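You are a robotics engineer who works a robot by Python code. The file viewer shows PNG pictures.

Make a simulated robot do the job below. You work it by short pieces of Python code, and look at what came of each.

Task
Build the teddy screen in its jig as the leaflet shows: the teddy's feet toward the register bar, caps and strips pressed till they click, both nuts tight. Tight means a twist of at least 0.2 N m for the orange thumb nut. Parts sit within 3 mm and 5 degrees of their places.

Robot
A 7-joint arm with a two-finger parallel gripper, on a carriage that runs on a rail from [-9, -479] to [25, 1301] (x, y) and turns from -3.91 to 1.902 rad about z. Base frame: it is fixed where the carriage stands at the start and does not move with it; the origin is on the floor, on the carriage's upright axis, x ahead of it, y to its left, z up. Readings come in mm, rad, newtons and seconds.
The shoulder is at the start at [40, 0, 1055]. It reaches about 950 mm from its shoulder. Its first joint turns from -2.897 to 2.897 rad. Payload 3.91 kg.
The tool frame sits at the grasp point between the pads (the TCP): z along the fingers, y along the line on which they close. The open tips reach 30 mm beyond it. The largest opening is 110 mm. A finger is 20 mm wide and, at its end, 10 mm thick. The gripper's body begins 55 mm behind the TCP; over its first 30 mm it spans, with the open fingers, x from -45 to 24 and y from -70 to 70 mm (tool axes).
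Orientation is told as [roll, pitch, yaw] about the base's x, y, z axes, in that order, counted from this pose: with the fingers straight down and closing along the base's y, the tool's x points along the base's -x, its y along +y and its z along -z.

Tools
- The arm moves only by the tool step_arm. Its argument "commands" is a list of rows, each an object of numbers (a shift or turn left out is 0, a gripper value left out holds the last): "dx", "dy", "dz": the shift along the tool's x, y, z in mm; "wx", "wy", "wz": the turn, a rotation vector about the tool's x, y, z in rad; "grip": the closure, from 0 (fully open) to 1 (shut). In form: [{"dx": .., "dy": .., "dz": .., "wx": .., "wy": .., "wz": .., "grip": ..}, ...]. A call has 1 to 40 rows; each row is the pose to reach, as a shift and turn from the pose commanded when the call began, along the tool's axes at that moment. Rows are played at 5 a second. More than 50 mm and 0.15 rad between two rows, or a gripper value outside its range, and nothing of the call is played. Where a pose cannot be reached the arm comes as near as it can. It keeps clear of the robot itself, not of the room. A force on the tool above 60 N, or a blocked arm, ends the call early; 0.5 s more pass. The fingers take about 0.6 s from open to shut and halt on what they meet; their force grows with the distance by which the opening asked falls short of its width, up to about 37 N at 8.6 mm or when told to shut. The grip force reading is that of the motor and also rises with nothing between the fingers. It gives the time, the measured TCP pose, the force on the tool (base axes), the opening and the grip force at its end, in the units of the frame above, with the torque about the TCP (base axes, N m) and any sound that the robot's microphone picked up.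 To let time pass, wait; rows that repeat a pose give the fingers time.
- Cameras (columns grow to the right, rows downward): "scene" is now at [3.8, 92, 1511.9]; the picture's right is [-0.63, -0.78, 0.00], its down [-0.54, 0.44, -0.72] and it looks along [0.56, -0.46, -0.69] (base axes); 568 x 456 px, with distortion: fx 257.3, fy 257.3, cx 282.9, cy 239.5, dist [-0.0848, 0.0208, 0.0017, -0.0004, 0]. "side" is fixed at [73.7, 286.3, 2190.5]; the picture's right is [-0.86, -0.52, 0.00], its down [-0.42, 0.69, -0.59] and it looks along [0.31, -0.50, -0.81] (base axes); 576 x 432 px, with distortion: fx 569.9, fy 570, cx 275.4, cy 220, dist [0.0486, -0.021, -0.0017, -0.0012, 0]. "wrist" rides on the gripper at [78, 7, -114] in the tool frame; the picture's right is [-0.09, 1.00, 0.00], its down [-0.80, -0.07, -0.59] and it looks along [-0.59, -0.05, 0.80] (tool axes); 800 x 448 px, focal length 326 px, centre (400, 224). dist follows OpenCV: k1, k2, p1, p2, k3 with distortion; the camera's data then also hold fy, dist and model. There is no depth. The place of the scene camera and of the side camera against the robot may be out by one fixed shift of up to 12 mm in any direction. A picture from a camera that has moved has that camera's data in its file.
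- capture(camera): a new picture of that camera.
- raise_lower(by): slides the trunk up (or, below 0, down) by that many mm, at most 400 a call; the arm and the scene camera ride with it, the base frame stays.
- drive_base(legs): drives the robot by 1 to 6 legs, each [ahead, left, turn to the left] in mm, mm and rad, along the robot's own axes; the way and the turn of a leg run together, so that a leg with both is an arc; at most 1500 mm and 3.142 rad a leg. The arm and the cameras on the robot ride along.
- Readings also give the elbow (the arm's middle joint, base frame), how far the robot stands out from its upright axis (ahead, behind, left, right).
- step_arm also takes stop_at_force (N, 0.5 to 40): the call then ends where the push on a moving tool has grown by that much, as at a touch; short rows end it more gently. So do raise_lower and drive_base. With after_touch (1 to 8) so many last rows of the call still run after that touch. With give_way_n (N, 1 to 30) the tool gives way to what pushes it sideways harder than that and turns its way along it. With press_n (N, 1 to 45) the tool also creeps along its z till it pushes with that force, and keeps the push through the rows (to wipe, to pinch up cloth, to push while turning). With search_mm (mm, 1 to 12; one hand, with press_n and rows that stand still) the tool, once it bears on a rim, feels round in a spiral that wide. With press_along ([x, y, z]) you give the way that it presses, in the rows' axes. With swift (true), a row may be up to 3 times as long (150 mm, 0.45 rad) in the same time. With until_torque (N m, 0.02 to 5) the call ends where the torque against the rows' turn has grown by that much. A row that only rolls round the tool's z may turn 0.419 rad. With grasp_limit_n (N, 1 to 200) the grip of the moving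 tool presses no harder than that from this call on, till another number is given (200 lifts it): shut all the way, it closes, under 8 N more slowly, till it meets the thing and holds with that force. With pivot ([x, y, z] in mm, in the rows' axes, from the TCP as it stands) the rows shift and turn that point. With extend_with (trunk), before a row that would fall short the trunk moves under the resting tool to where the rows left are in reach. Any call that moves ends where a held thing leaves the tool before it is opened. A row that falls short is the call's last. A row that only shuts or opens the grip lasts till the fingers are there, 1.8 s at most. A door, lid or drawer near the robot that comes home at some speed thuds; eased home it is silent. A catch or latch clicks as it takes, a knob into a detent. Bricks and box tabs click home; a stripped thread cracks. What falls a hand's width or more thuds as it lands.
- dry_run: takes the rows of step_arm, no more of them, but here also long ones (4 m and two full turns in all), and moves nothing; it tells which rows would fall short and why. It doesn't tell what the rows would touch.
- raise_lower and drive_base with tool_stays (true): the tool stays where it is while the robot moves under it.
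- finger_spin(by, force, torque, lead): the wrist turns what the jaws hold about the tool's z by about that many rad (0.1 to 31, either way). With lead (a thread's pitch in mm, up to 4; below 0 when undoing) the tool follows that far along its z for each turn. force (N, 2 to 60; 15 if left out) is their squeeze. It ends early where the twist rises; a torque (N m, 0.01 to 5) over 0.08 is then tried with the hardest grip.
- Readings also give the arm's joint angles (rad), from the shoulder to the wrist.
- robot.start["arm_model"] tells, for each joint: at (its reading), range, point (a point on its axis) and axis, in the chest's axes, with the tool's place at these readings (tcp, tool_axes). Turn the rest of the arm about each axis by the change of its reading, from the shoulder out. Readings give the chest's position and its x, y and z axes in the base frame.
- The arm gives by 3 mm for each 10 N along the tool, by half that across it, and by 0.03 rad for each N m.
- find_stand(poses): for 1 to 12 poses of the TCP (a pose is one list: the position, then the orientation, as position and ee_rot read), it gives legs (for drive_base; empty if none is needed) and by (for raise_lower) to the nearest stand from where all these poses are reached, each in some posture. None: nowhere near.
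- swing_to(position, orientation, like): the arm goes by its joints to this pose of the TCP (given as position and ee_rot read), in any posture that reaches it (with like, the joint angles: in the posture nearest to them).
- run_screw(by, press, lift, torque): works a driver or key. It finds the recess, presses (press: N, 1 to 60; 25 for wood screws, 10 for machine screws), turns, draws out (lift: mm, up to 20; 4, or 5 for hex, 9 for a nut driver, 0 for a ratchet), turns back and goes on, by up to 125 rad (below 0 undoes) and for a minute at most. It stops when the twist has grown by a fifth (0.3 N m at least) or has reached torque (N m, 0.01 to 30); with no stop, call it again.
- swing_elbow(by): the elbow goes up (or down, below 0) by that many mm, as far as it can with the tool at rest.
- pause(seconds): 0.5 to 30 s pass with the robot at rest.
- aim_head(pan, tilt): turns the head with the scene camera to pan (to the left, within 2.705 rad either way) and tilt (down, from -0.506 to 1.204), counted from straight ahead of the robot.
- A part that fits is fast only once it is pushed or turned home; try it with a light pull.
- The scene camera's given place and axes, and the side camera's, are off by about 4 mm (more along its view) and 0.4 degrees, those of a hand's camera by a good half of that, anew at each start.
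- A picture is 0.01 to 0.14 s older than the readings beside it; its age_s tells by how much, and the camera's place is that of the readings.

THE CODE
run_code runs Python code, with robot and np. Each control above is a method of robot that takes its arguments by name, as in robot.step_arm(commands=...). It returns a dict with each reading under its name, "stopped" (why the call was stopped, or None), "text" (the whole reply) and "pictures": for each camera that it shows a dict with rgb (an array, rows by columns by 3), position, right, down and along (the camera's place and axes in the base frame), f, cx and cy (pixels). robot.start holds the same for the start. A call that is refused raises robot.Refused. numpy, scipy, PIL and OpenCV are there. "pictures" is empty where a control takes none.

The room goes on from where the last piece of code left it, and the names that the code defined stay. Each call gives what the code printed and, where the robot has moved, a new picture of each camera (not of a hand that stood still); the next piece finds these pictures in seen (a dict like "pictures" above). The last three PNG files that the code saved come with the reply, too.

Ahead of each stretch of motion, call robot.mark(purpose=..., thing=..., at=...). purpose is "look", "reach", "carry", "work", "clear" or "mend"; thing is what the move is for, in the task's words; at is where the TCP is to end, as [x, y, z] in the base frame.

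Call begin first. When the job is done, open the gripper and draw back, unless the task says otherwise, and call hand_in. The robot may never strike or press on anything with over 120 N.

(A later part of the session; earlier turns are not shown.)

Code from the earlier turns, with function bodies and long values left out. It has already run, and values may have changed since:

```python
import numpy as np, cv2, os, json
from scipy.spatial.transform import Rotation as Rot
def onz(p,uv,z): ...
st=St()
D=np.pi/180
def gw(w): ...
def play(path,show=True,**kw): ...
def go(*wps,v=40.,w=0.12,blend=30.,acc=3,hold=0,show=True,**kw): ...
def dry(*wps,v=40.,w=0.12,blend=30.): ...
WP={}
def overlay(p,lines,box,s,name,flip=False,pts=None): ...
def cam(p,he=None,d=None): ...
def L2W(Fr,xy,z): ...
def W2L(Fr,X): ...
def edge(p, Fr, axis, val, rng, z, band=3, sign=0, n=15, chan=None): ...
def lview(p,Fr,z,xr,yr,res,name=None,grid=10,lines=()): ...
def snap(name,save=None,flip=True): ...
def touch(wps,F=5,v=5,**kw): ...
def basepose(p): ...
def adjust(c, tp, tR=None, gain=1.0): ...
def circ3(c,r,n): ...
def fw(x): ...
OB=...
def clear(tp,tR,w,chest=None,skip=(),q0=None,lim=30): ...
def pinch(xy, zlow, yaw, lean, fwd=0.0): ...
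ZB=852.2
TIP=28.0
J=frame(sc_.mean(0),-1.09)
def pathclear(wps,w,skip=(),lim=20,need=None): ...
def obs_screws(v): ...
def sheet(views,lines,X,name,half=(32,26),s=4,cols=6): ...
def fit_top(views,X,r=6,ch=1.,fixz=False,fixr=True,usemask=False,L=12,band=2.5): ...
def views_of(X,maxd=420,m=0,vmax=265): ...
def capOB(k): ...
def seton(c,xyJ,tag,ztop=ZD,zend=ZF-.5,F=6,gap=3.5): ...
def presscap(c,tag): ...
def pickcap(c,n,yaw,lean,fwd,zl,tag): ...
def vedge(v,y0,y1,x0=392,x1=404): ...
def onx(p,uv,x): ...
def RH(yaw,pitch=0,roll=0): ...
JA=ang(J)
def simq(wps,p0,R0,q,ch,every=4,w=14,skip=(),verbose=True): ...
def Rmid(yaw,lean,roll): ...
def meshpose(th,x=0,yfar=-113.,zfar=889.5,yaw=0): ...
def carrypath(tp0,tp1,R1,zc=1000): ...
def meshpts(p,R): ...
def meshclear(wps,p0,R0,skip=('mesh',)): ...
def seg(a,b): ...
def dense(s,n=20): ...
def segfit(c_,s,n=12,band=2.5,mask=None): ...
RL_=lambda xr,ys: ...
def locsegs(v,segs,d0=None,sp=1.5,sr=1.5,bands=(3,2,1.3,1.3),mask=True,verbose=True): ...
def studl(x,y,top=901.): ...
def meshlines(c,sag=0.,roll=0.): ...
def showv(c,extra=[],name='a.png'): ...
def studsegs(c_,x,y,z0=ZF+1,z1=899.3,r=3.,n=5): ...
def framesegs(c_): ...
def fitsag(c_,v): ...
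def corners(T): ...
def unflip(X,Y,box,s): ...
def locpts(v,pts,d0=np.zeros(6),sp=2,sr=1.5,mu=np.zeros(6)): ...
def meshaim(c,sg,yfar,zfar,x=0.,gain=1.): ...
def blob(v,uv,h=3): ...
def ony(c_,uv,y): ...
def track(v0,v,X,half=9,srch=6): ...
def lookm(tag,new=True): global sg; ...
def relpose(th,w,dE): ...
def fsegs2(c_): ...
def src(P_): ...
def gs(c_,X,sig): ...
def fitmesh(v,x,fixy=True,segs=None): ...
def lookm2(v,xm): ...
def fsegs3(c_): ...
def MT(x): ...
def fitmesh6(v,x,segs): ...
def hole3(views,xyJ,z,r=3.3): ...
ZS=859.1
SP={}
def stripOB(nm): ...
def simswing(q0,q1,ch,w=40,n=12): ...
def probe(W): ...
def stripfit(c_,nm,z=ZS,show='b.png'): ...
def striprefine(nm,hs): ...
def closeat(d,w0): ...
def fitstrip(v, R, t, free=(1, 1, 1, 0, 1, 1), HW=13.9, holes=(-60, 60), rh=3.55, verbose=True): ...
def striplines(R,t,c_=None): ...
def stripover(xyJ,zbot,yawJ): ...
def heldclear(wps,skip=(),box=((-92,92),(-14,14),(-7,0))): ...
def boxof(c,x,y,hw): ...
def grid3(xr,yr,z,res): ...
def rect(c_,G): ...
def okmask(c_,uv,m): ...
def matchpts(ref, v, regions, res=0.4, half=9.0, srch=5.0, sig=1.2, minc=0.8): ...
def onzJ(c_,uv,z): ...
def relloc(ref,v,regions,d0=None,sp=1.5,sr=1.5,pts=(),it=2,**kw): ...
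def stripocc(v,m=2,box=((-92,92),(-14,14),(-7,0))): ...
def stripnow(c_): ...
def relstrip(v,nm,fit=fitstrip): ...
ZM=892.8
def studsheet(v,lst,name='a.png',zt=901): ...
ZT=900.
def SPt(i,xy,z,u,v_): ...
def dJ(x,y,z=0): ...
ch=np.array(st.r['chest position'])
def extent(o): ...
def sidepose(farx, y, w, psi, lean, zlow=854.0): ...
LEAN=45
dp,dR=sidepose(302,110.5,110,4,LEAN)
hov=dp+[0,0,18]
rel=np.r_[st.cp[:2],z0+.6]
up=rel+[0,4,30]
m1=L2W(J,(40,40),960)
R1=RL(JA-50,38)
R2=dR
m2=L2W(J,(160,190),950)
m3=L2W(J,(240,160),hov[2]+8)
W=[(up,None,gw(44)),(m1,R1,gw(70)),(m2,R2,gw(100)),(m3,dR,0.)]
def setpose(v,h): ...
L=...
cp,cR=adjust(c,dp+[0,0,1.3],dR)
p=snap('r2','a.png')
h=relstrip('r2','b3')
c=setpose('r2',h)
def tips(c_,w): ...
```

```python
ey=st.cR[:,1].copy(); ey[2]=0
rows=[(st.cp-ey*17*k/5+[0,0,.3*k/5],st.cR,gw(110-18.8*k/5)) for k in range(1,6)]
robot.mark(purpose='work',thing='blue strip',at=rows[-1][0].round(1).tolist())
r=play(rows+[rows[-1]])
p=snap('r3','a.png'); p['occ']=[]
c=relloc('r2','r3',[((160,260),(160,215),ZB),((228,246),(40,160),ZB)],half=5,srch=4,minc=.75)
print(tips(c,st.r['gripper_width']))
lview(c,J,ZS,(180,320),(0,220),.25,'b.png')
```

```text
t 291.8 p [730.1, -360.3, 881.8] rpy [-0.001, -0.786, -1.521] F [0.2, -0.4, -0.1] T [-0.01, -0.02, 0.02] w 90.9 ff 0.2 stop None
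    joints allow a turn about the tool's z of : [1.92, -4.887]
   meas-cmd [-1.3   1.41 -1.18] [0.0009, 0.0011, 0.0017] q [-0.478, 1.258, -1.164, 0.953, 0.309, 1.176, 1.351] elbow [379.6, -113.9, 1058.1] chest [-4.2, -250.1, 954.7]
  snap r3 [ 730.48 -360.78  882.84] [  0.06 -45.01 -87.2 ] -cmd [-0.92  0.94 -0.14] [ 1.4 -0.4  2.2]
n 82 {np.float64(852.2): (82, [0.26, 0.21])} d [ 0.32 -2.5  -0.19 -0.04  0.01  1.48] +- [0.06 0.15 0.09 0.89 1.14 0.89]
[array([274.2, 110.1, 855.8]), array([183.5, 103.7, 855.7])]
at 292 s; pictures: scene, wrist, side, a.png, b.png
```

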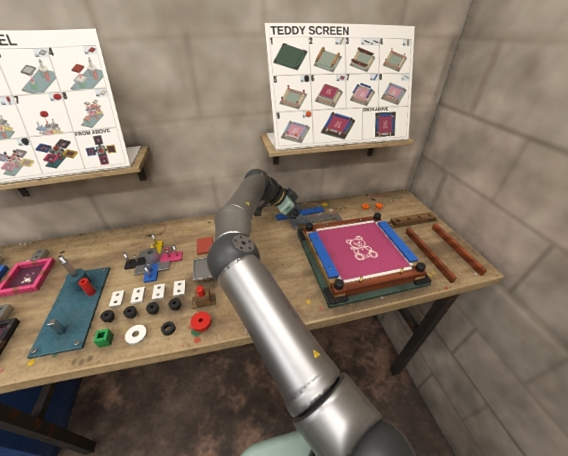

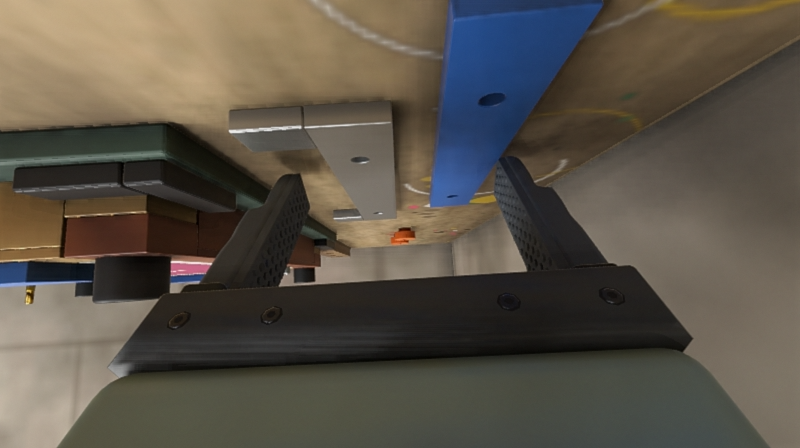

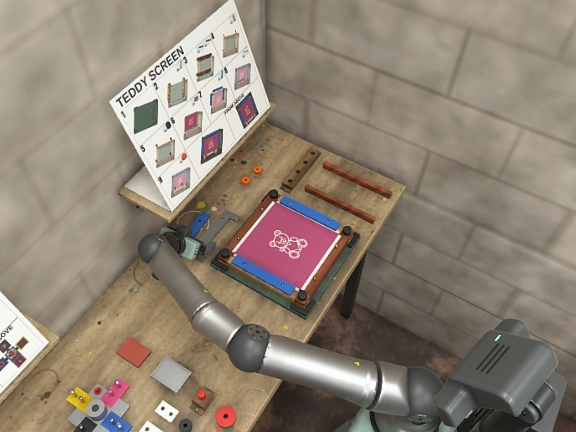

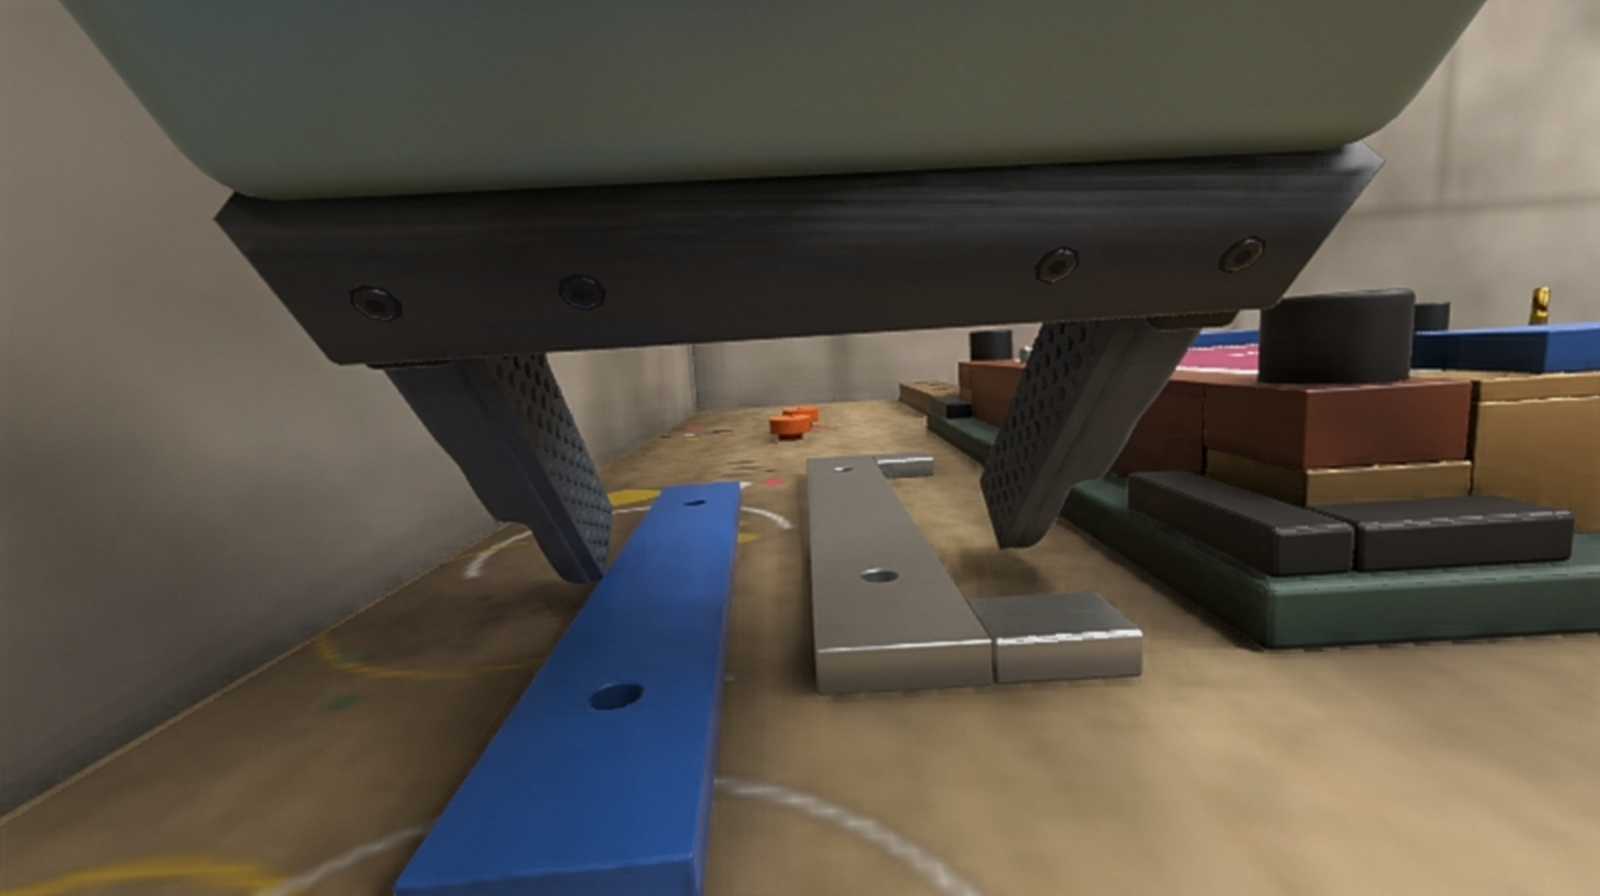

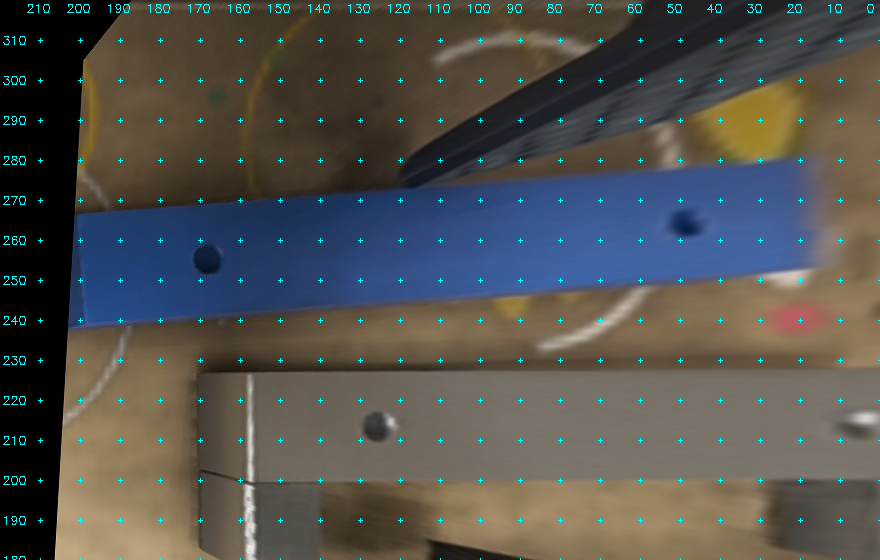

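```python
SP['b3']=(np.array([259.8,108.3]),-85.7)
h=relstrip('r3','b3')
X=c['t']+c['R']@h['St']; Rs=c['R']@h['SR']; SP['b3']=(W2L(J,X),np.arctan2(Rs[1,0],Rs[0,0])/D-JA); print(SP['b3'],X[2]); stripOB('b3')
gp,gR=pinch(L2W(J,SP['b3'][0],0)[:2],854,JA+SP['b3'][1],LEAN,0.)
cp,cR=adjust(c,gp+[0,0,11],gR)
w1=st.cp+ey*3+[0,0,9]
rows=[(st.cp+ey*2+[0,0,4],st.cR,st.grip),(w1+[0,0,1],st.cR,st.grip),(w1+ey*2+[0,0,1],st.cR,st.grip)]
for k in (1,2,3,4):
    rows.append((w1+ey*2+[0,0,1]+(cp-w1-ey*2-[0,0,1])*k/4,cR,gw(91+(36-91)*k/4)))
for p_,R_,g_ in rows: print(W2L(J,p_),p_[2],clear(p_+c['t']-st.cp,R_,110*(1-g_),ch,q0=np.array(st.r['joint angles']))[0][:4])
robot.mark(purpose='reach',thing='blue strip',at=gp.round(1).tolist())
r=play(rows+[rows[-1]])
p=snap('r4','a.png'); p['occ']=[]
h=relstrip('r4','b3'); c=setpose('r4',h); print(tips(c,st.r['gripper_width']))
```

```text
strip in tool [ 6.99 31.05 26.42] x axis [-0.7075, 0.0046, 0.7067] res 0.11 low corner above bottom 3.73
hand [ 730.72 -363.09  882.71] [  0.06 -44.97 -87.1 ] minus reading [-0.09  0.18  0.06]
(array([259.89, 108.09]), np.float64(-85.71567366455272)) 859.0528959310351
[230.5  121.33] 886.9778222171892 [(3, 'fing', 'b3'), (8, 'fing', 'bench'), (13, 'fing', 'bar'), (17, 'fing', 'jig')]
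[231.5 121.4] 892.9778222171892 [(8, 'fing', 'b3'), (14, 'fing', 'bar'), (14, 'fing', 'bench'), (21, 'fing', 'blocks')]
[233.49 121.53] 892.9778222171892 [(9, 'fing', 'b3'), (12, 'fing', 'bar'), (14, 'fing', 'bench'), (22, 'fing', 'jig')]
[240.   121.74] 892.7828502641609 [(7, 'fing', 'bar'), (8, 'fing', 'b3'), (13, 'fing', 'bench'), (30, 'body', 'back')]
[246.5  121.95] 892.5878783111325 [(6, 'fing', 'bar'), (8, 'fing', 'b3'), (13, 'fing', 'bench'), (23, 'body', 'back')]
[253.   122.15] 892.3929063581043 [(6, 'fing', 'bar'), (7, 'fing', 'b3'), (13, 'fing', 'bench'), (17, 'body', 'back')]
[259.51 122.36] 892.1979344050759 [(7, 'fing', 'b3'), (8, 'fing', 'bar'), (10, 'body', 'back'), (13, 'fing', 'bench')]
t 293.6 p [762.2, -360.5, 892.2] rpy [0.0, -0.785, -1.518] F [-0.8, -0.6, 0.0] T [-0.04, -0.01, 0.0] w 36.5 ff 0.0 stop None
    joints allow a turn about the tool's z of : [1.745, -4.712]
   meas-cmd [-0.22  0.64  0.  ] [0.0018, -0.0003, 0.0008] q [-0.354, 1.309, -1.147, 0.684, 0.311, 1.311, 1.379] elbow [396.7, -152.1, 1036.8] chest [-4.3, -250.0, 954.7]
  snap r4 [ 760.67 -361.2   892.31] [  0.01 -44.98 -86.94] -cmd [-1.75 -0.06  0.11] [ 1.7 -0.5  1.5]
strip in tool [14.58  1.21 31.93] x axis [-0.7075, 0.0014, 0.7067] res 0.12 low corner above bottom 13.01
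hand [ 760.66 -363.25  891.99] [  0.01 -44.97 -86.89] minus reading [-0.01 -2.04 -0.32]
d [-0.01 -2.04 -0.32  0.3   0.02  0.88]
[array([276.9, 108.9, 865.1]), array([240.5, 106.2, 865.1])]
at 294 s; pictures: scene, wrist, side, a.png
```

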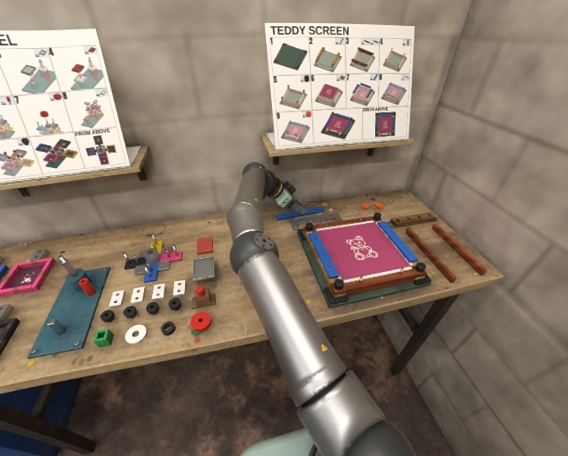

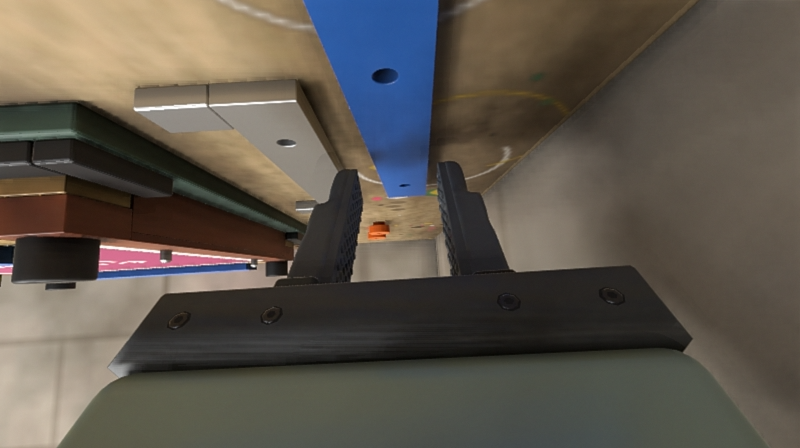

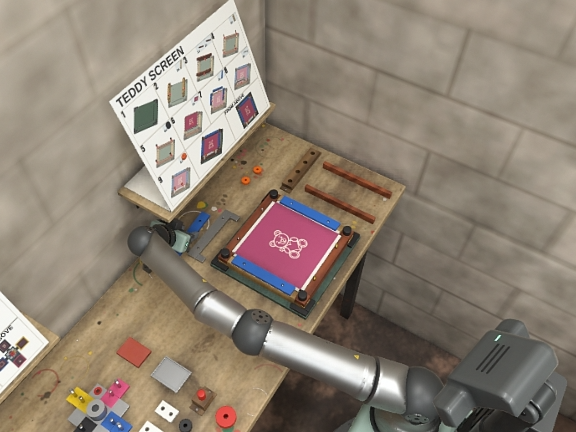

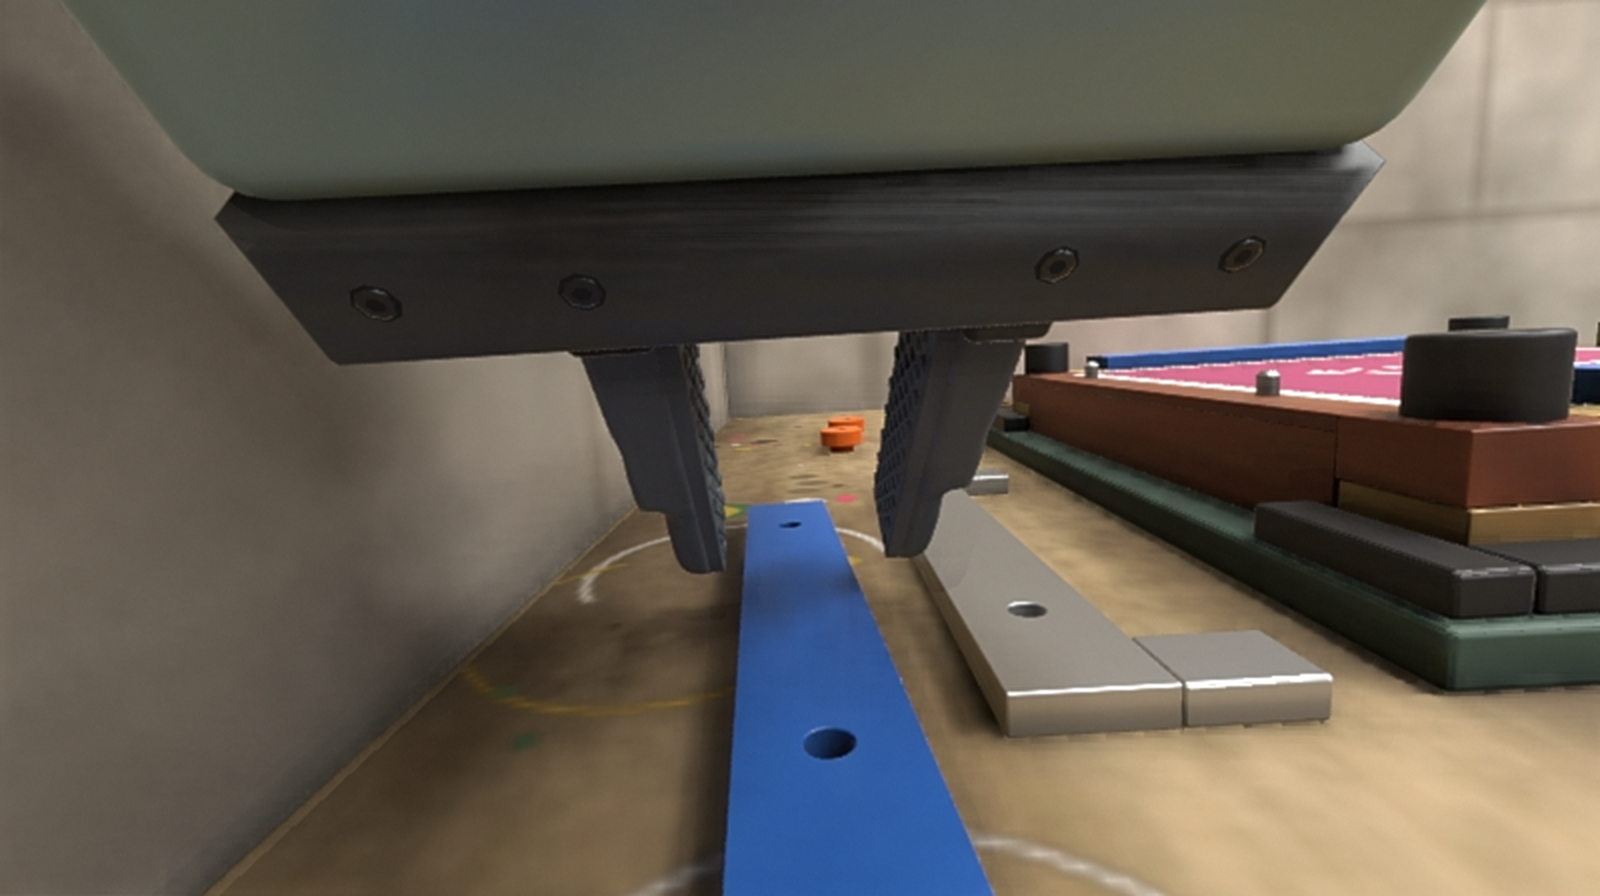

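```python
cp,cR=adjust(c,gp+[0,0,.2],gR)
r=touch([(cp+[0,0,6],cR),(cp,cR)],F=5,v=6)
p=snap('r5'); p['occ']=[]
h=relstrip('r5','b3'); c=setpose('r5',h); print(tips(c,st.r['gripper_width']))
```

```text
t 294.5 p [764.0, -360.0, 880.5] rpy [0.0, -0.785, -1.518] F [-0.2, -0.1, -0.5] T [0.0, 0.03, 0.01] w 36.5 ff 0.0 stop None
    joints allow a turn about the tool's z of : [1.745, -4.712]
  snap r5 [ 764.23 -360.26  880.2 ] [  0.03 -45.03 -86.93] -cmd [ 0.64  0.33 -1.08] [ 1.6 -0.8  0.5]
strip in tool [ 5.47 -2.83 24.82] x axis [-0.7077, -0.0001, 0.7065] res 0.1 low corner above bottom 1.55
hand [ 764.59 -361.61  880.53] [  0.03 -44.95 -86.82] minus reading [ 0.37 -1.35  0.33]
d [ 0.37 -1.35  0.33  1.36  0.08  1.95]
[array([280.8, 110.6, 853.7]), array([244.4, 107.9, 853.6])]
at 294 s; pictures: scene, wrist, side
```

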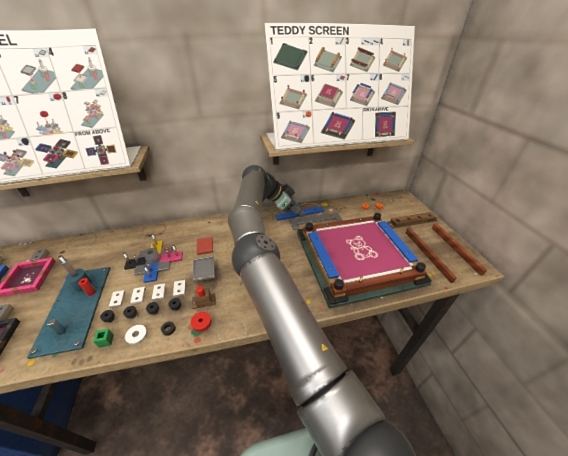

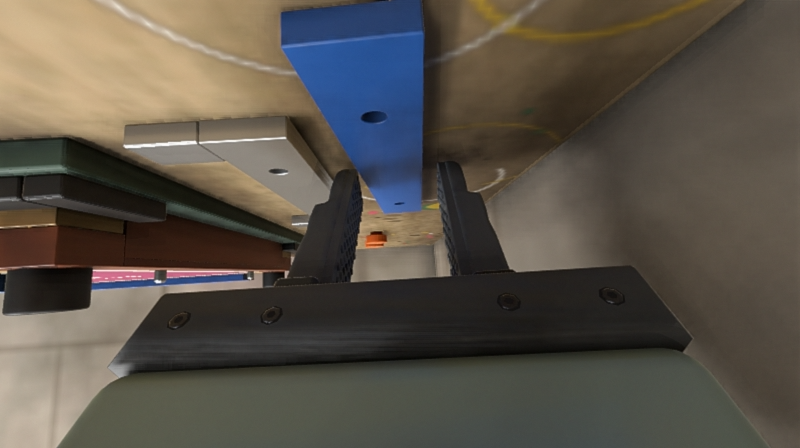

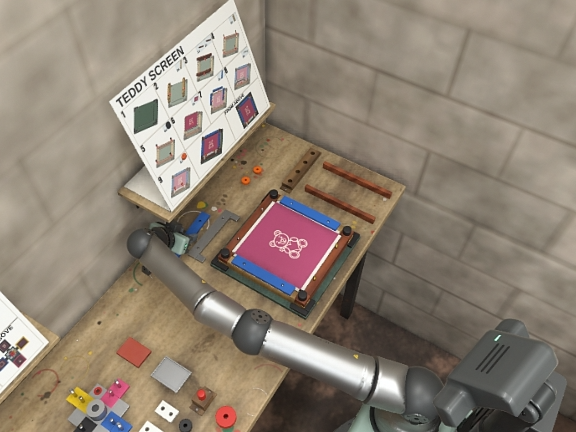

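```python
cp=st.cp-ey*1.3+[0,0,-.4]
r=play([(cp,st.cR,gw(33)),(cp,st.cR,gw(29.5)),(cp,st.cR,gw(25)),(cp,st.cR,1.0),(cp,st.cR,1.0)])
p=snap('r6','a.png'); p['occ']=[]
SR,St=fitstrip('r6',h['SR'],h['St']+[0,2.8,0]); SR,St=fitstrip('r6',SR,St)
```

```text
t 295.8 p [763.2, -359.1, 880.1] rpy [0.0, -0.786, -1.514] F [0.0, 0.1, -0.4] T [-0.03, 0.0, 0.03] w 26.8 ff 36.8 stop None
    mean force : [0.01, 0.04, 0.3]
    joints allow a turn about the tool's z of : [1.745, -4.712]
   meas-cmd [ 0.91  1.55 -0.78] [0.0014, -0.0005, 0.0034] q [-0.353, 1.328, -1.14, 0.679, 0.311, 1.304, 1.395] elbow [395.8, -156.5, 1030.9] chest [-4.2, -250.1, 954.7]
  snap r6 [ 762.26 -359.59  879.32] [ -0.   -45.04 -86.85] -cmd [-0.03  1.07 -1.55] [ 1.4 -0.4  1.6]
strip in tool [ 4.33 -0.12 24.21] x axis [-0.708, -0.0003, 0.7062] res 0.1 low corner above bottom 0.31
strip in tool [ 4.22 -0.13 24.31] x axis [-0.7076, -0.0003, 0.7066] res 0.1 low corner above bottom 0.31
at 296 s; pictures: scene, wrist, side, a.png
```

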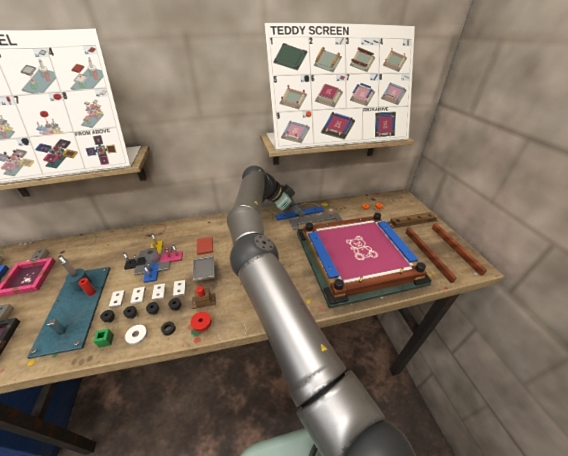

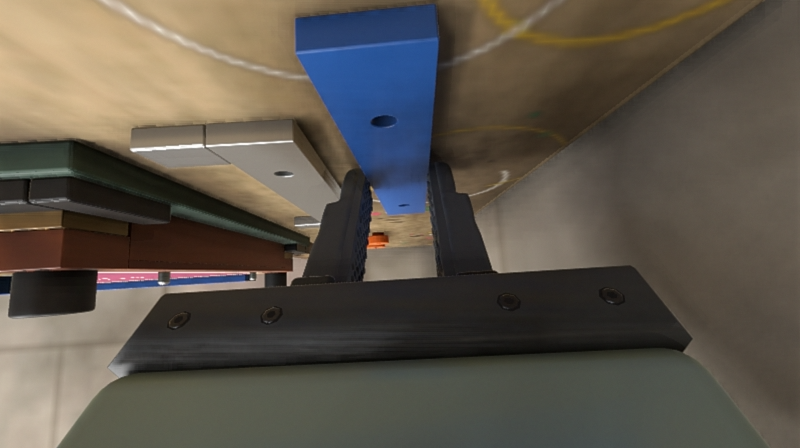

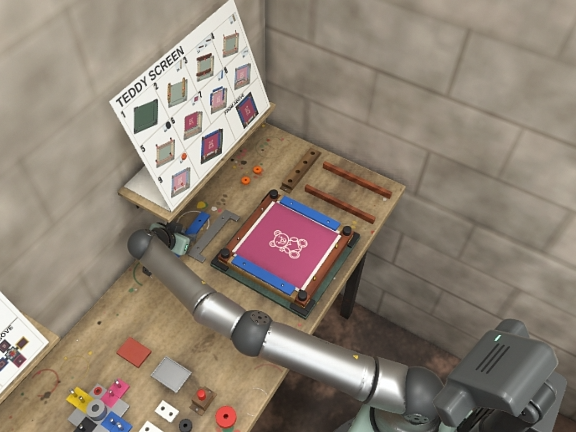

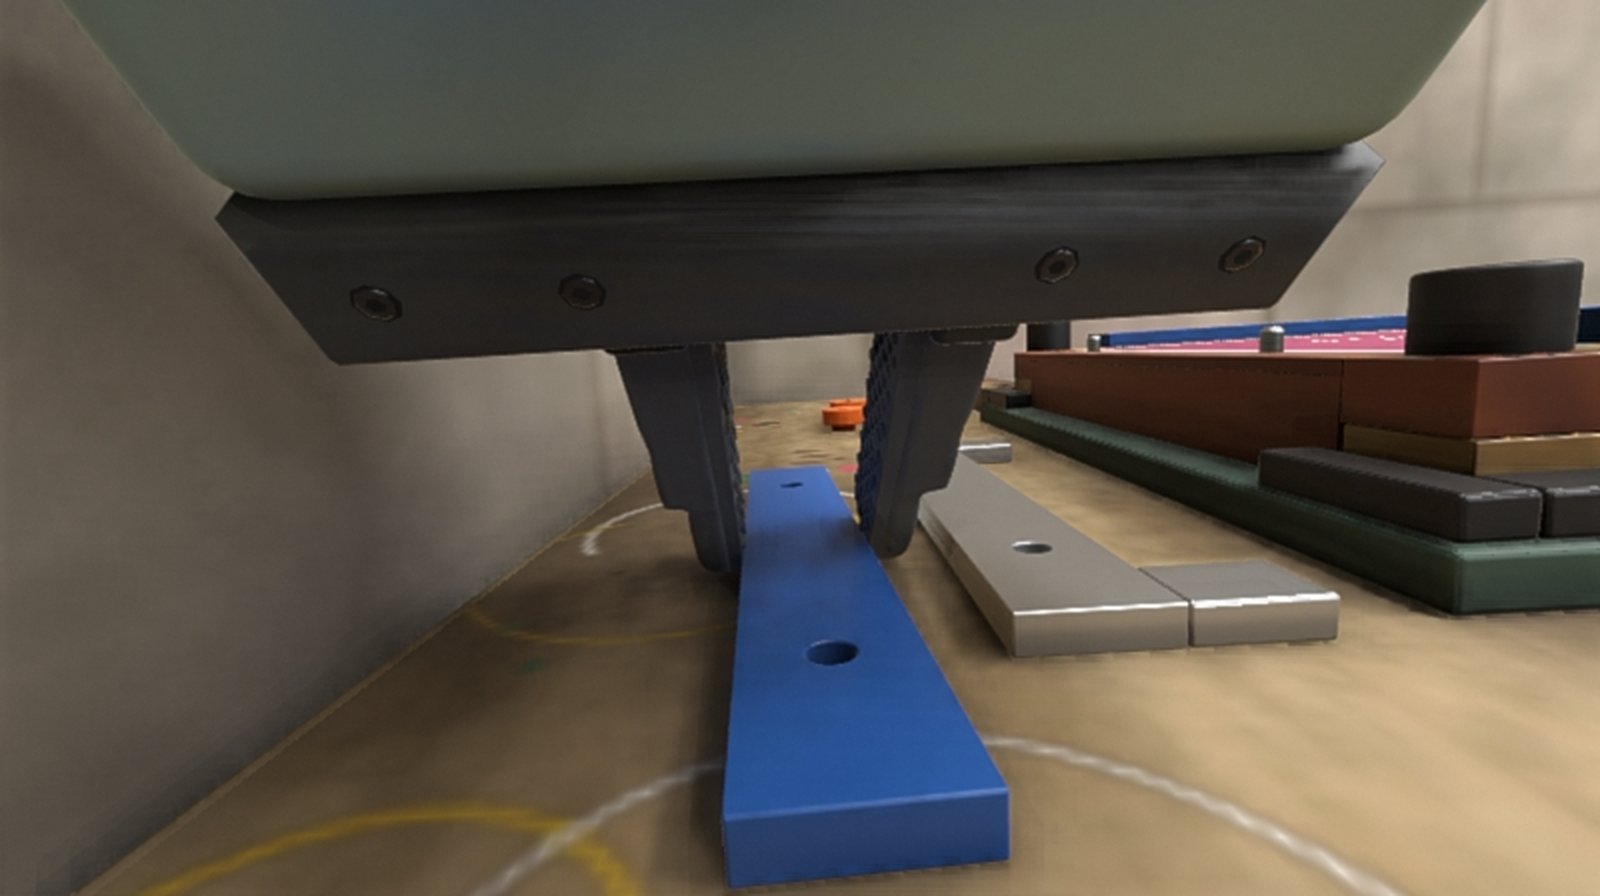

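```python
OB.pop('b3',None)
hp_,hR_=stripover((93,8),912,-90)
a1,_=stripover((250,116),866,-86); 
a2,_=stripover((195,140),912,-90)
a3,_=stripover((150,140),922,-90)
a4,_=stripover((98,115),922,-90)
W=[(a1,st.cR),(a2,hR_),(a3,hR_),(a4,hR_),(hp_,hR_)]
pathclear(W,27,lim=45,skip=('bench',),need=5); heldclear(W); dry(*W)
q=np.array(st.r['joint angles']); simq(W,st.cp,st.cR,q,ch,every=2,w=27)
fin,fR=stripover((120,0),893.5,-90)
for dz in (0,10): print(clear(fin+[0,0,dz],fR,27,ch,q0=q,lim=45))
```

```text
clear: [(5, ('fing', 'bar')), (12, ('fing', 'dFL')), (15, ('fing', 'steel')), (17, ('body', 'back')), (18, ('fing', 'frame')), (21, ('fing', 'sL')), (30, ('body', 'brk2'))] q[-0.59, 0.93, -1.17, 1.56, 0.1, 0.86, 1.27] e0.0 reach579
held [(4, 'dFL'), (10, 'bar'), (11, 'sL'), (14, 'steel'), (18, 'frame'), (24, 'sR')]
11 every row is in reach
0 [ 755. -356.  889.] [-0.39  1.3  -1.14  0.74  0.3   1.29  1.39] 0.0 elb [ 392. -144. 1042.]
2 [ 714. -335.  926.] [-0.52  1.18 -1.15  0.97  0.24  1.27  1.4 ] 0.0 elb [ 363. -102. 1085.]
4 [ 650. -330.  948.] [-0.7   1.03 -1.17  1.3   0.14  1.15  1.41] 0.0 elb [ 314.  -64. 1138.]
6 [ 600. -370.  947.] [-0.75  0.93 -1.18  1.54  0.07  0.99  1.39] 0.0 elb [ 289.  -64. 1171.]
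8 [ 596. -431.  942.] [-0.65  0.93 -1.18  1.56  0.09  0.9   1.31] 0.0 elb [ 306.  -91. 1172.]
10 [ 594. -458.  939.] [-0.6   0.93 -1.17  1.56  0.1   0.86  1.28] 0.0 elb [ 314. -104. 1171.]
 margin [2.11 0.76 1.38 0.71 2.56 0.72 1.59] [(5, ('fing', 'bar')), (10, ('fing', 'bench')), (12, ('fing', 'dFL')), (15, ('fing', 'steel')), (17, ('body', 'back')), (18, ('fing', 'frame'))]
([(-1, 'fing', 'frame'), (18, 'cam', 'dFL'), (28, 'fing', 'jig'), (32, 'cam', 'frame'), (36, 'fing', 'steel'), (36, 'fore', 'shelf')], 'q[-0.53, 1.02, -1.17, 1.46, 0.18, 0.89, 1.25] e0.0 reach602')
([(9, 'fing', 'frame'), (27, 'cam', 'dFL'), (30, 'fore', 'shelf'), (33, 'wrist', 'shelf'), (38, 'fing', 'jig'), (41, 'cam', 'frame')], 'q[-0.53, 1.0, -1.17, 1.45, 0.16, 0.9, 1.25] e0.0 reach604')
at 296 s; pictures: scene, wrist, side
```

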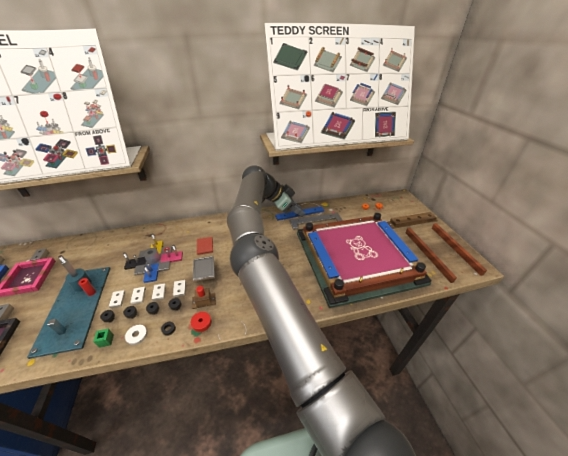

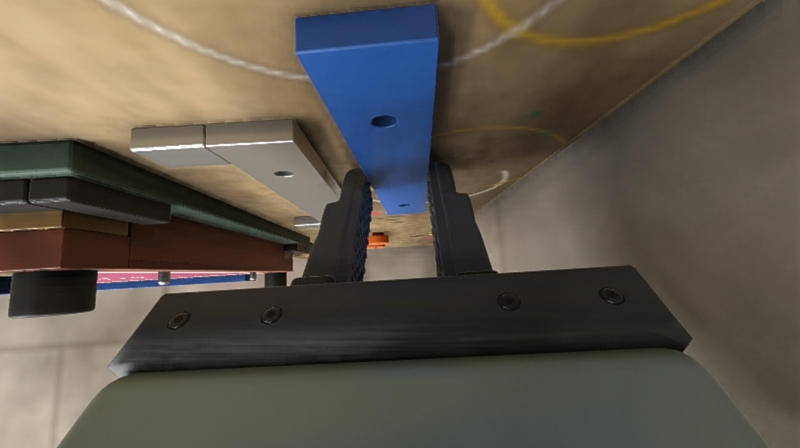

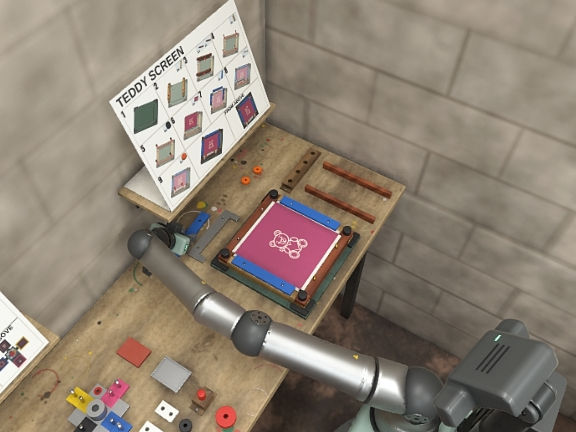

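```python
hp_,hR_=stripover((93,2),914,-90)
a1,_=stripover((257,113),868,-86)
a2,_=stripover((195,142),916,-90)
a3,_=stripover((150,140),927,-90)
a4,_=stripover((96,112),927,-90)
a5,_=stripover((93,30),922,-90)
W=[(a1,st.cR),(a2,hR_),(a3,hR_),(a4,hR_),(a5,hR_),(hp_,hR_)]
pathclear(W,27,lim=45,skip=('bench',),need=15); heldclear(W)
robot.mark(purpose='carry',thing='blue strip',at=fin.round(1).tolist())
r=go(*W,v=30,blend=30,hold=1)
p=snap('r7','a.png'); p['occ']=[]
SR,St=fitstrip('r7',SR,St); stripocc('r7')
WP['r7']['d']=np.array([.3,-1.8,-.2,0,0,1.])
B=studsheet('r7',[(120,60),(120,-60),(60,-120),(-60,-120)],'b.png',zt=ZT)
```

```text
clear: [(10, ('fing', 'bar')), (13, ('body', 'back')), (17, ('fing', 'dFL')), (20, ('fing', 'frame')), (22, ('fing', 'steel')), (25, ('body', 'brk2')), (26, ('fing', 'sL'))] q[-0.58, 0.93, -1.17, 1.56, 0.1, 0.86, 1.27] e0.0 reach580
Traceback (most recent call last):
  File "code188", line 9, in <module>
    pathclear(W,27,lim=45,skip=('bench',),need=15); heldclear(W)
    ~~~~~~~~~^^^^^^^^^^^^^^^^^^^^^^^^^^^^^^^^^^^^^
  File "code66", line 10, in pathclear
    assert not bad,bad
           ^^^^^^^
AssertionError: [(('body', 'back'), 13)]
at 296 s; pictures: none, as the robot has not moved
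```

```python
pathclear(W,27,lim=45,skip=('bench',),need=10); heldclear(W)
robot.mark(purpose='carry',thing='blue strip',at=fin.round(1).tolist())
r=go(*W,v=30,blend=30,hold=1)
p=snap('r7','a.png'); p['occ']=[]
SR,St=fitstrip('r7',SR,St); stripocc('r7')
WP['r7']['d']=np.array([.3,-1.8,-.2,0,0,1.])
B=studsheet('r7',[(120,60),(120,-60),(60,-120),(-60,-120)],'b.png',zt=ZT)
```

```text
clear: [(10, ('fing', 'bar')), (13, ('body', 'back')), (17, ('fing', 'dFL')), (20, ('fing', 'frame')), (22, ('fing', 'steel')), (25, ('body', 'brk2')), (26, ('fing', 'sL'))] q[-0.58, 0.93, -1.17, 1.56, 0.1, 0.86, 1.27] e0.0 reach580
held [(10, 'dFL'), (15, 'bar'), (16, 'sL'), (16, 'steel'), (20, 'frame'), (20, 'sR')]
t 298.9 p [591.9, -463.7, 940.4] rpy [0.0, -0.786, -1.587] F [-0.3, 0.7, 0.6] T [0.01, 0.0, 0.0] w 26.8 ff 36.8 stop None
    joints allow a turn about the tool's z of : [2.269, -4.887]
   meas-cmd [-2.14  0.43 -0.79] [-0.0013, 0.0004, 0.0025] q [-0.618, 0.986, -1.258, 1.564, 0.22, 0.866, 1.18] elbow [323.8, -94.6, 1154.3] chest [-5.5, -250.7, 956.5]
  snap r7 [ 591.82 -463.59  940.85] [ -0.05 -45.01 -90.97] -cmd [-2.22  0.54 -0.33] [-0.9  0.9  1.3]
strip in tool [ 3.88 -0.17 24.94] x axis [-0.7087, -0.0008, 0.7055] res 0.18 low corner above bottom 0.51
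at 299 s; pictures: scene, wrist, side, a.png, b.png
```

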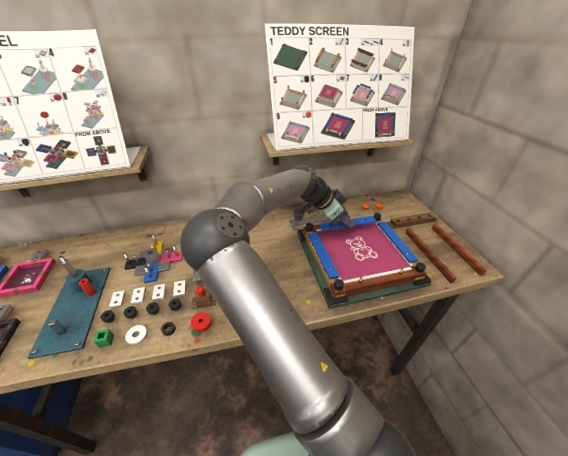

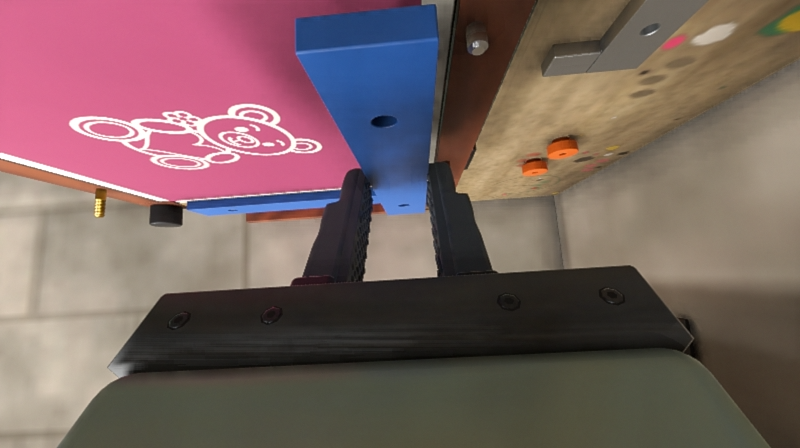

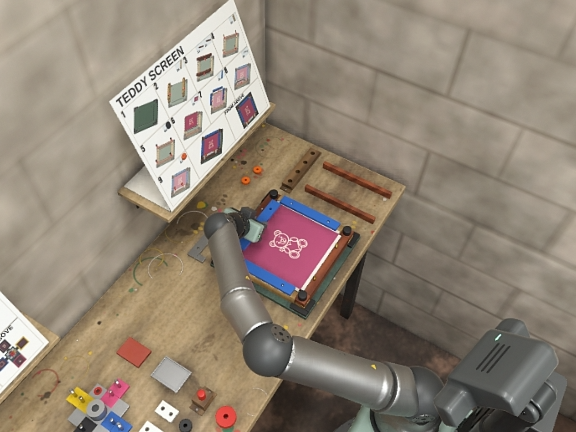

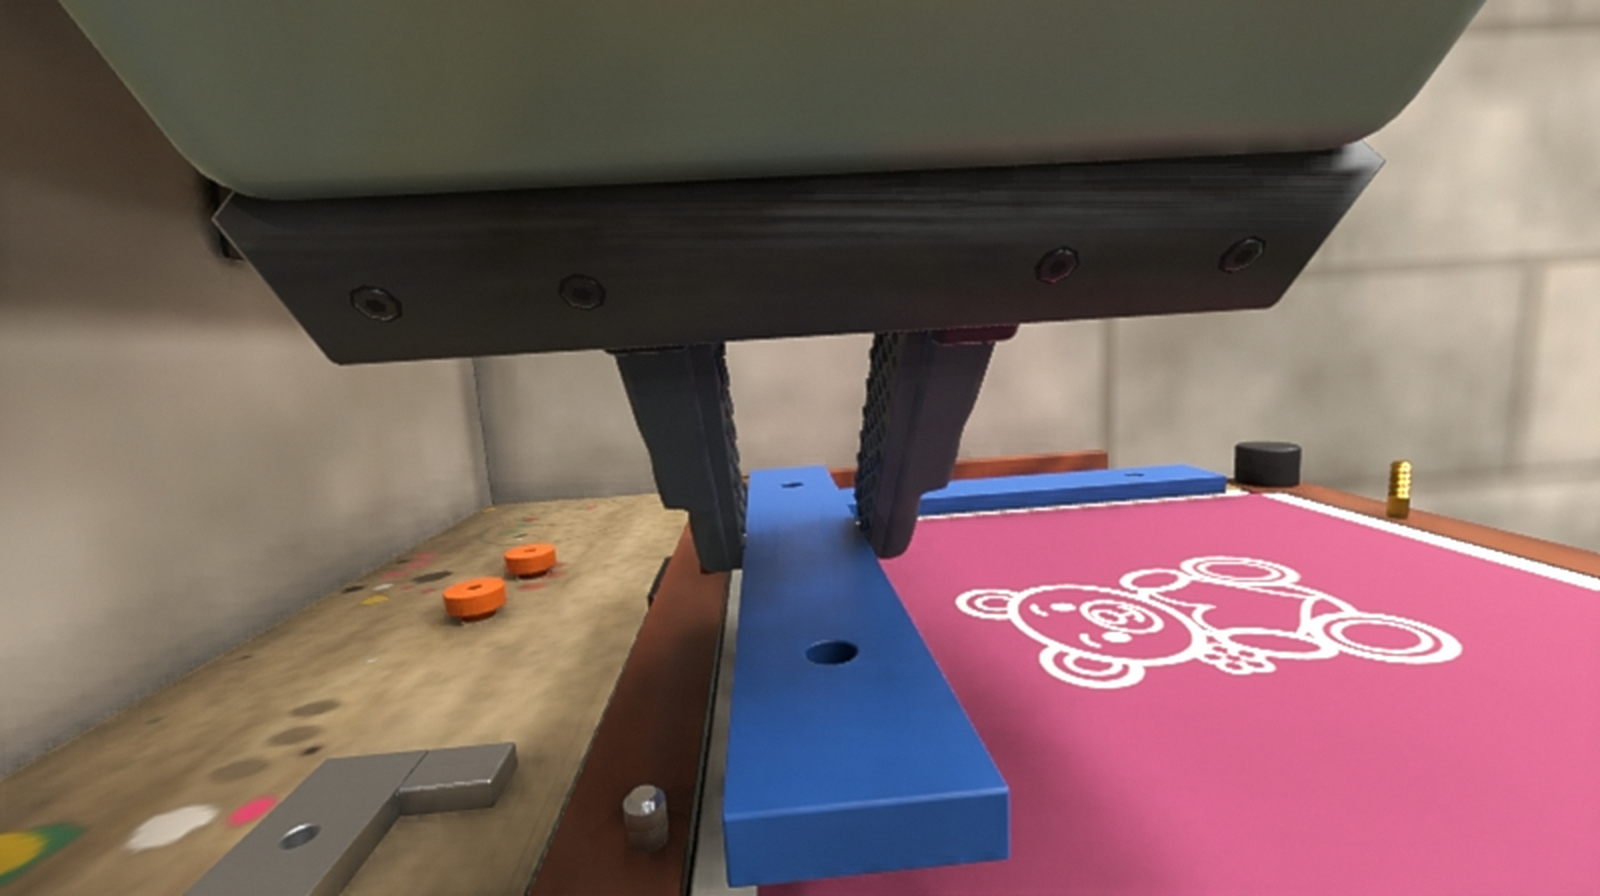

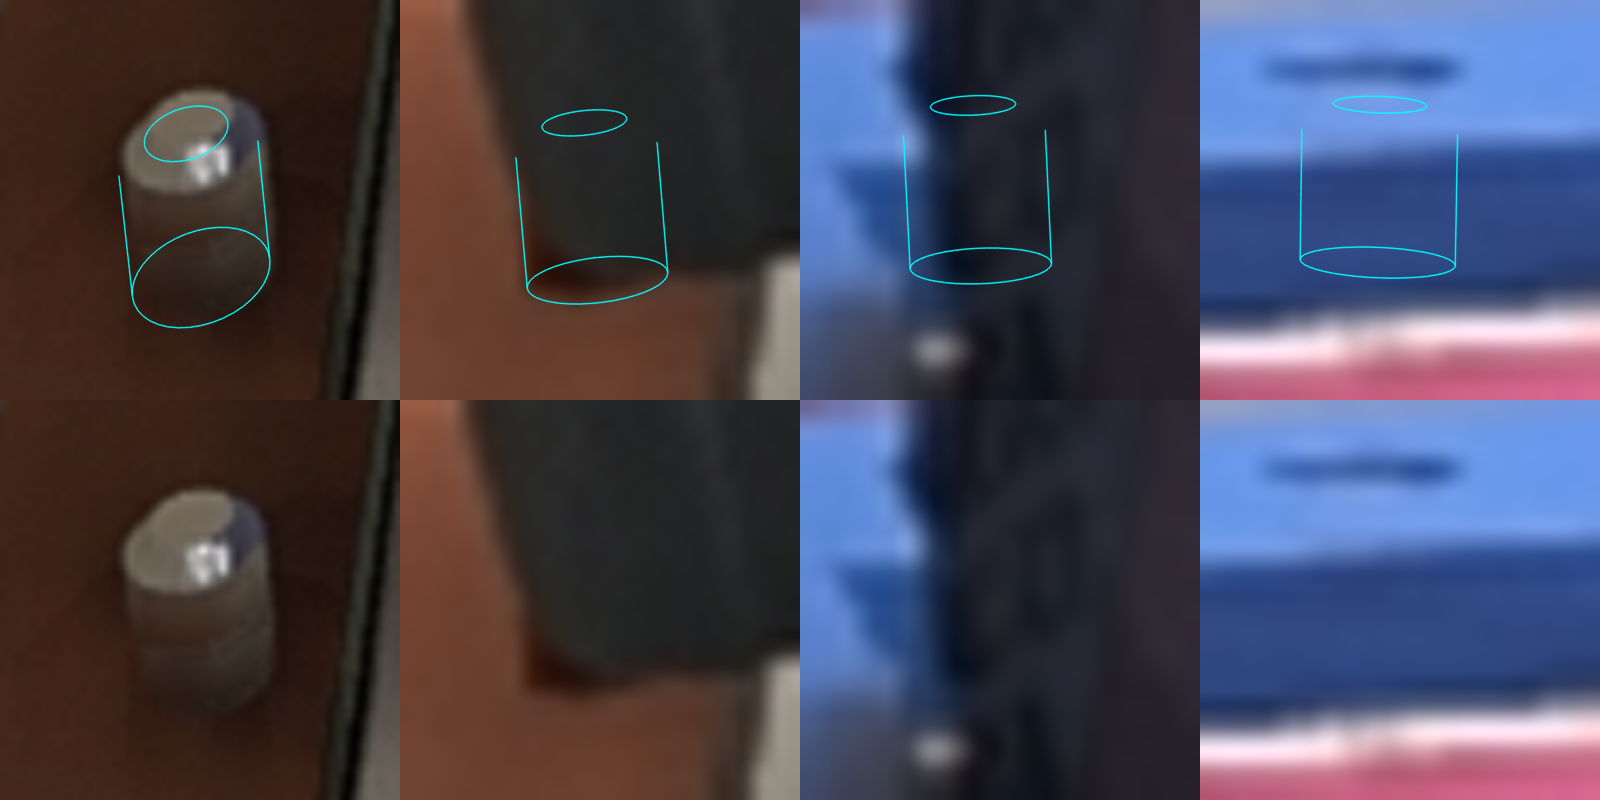

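```python
pts=[SPt(0,(120,60),ZT,192,117),SPt(0,(120,60),893,205,263)]
c=relloc('q4','r7',[((-70,70),(-60,60),ZM)],d0=WP['r7']['d'],sp=2,sr=2,sig=2)
stripnow(c); print([(W2L(J,onz(c,uv,X[2]))).round(2) for X,uv in pts])
print('rim',edge(c,J,0,113,(-50,65),893,band=1.5),'outer',edge(c,J,0,135,(-120,65),893,band=1.5))
c=relloc('q4','r7',[((-70,70),(-60,60),ZM)],d0=WP['r7']['d'],sp=2,sr=2,sig=2,pts=pts*3)
stripnow(c); print([(W2L(J,onz(c,uv,X[2]))).round(2) for X,uv in pts])
print('rim',edge(c,J,0,113,(-50,65),893,band=1.5),'outer',edge(c,J,0,135,(-120,65),893,band=1.5))
lview(c,J,893,(95,150),(-140,80),.15,'a.png')
B=studsheet('r7',[(120,60),(120,-60),(-120,-60),(-60,-120)],'b.png',zt=ZT)
```

```text
n 94 {np.float64(892.8): (94, [0.02, 0.03])} d [-0.34 -2.41 -0.6   2.9  -0.32 -2.35] +- [0.08 0.16 0.1  0.51 0.52 0.89]
strip centre [90.39 -0.57] bottom 912.83 yaw -90.09 tilt x,y (mrad) [-0.5 -0.6] holes [[90.48, 59.43, 912.86], [90.3, -60.57, 912.8]]
[array([[119.35,  58.74]]), array([[119.4,  59. ]])]
rim (np.float64(111.86), np.float64(0.01), 0.05) outer (np.float64(134.28), np.float64(0.18), 0.14)
n 95 {np.float64(892.8): (95, [0.1, 0.06])} d [ 0.13 -1.49 -0.07  4.5  -1.54 -0.42] +- [0.06 0.16 0.08 0.51 0.55 0.99]
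strip centre [90.9  0.4] bottom 913.34 yaw -89.98 tilt x,y (mrad) [-2.1  0.5] holes [[90.89, 60.41, 913.47], [90.93, -59.59, 913.21]]
[array([[119.99,  58.9 ]]), array([[120.03,  59.26]])]
rim (np.float64(112.3), np.float64(0.03), 0.02) outer (np.float64(135.05), np.float64(0.18), 0.1)
at 299 s; pictures: a.png, b.png
```

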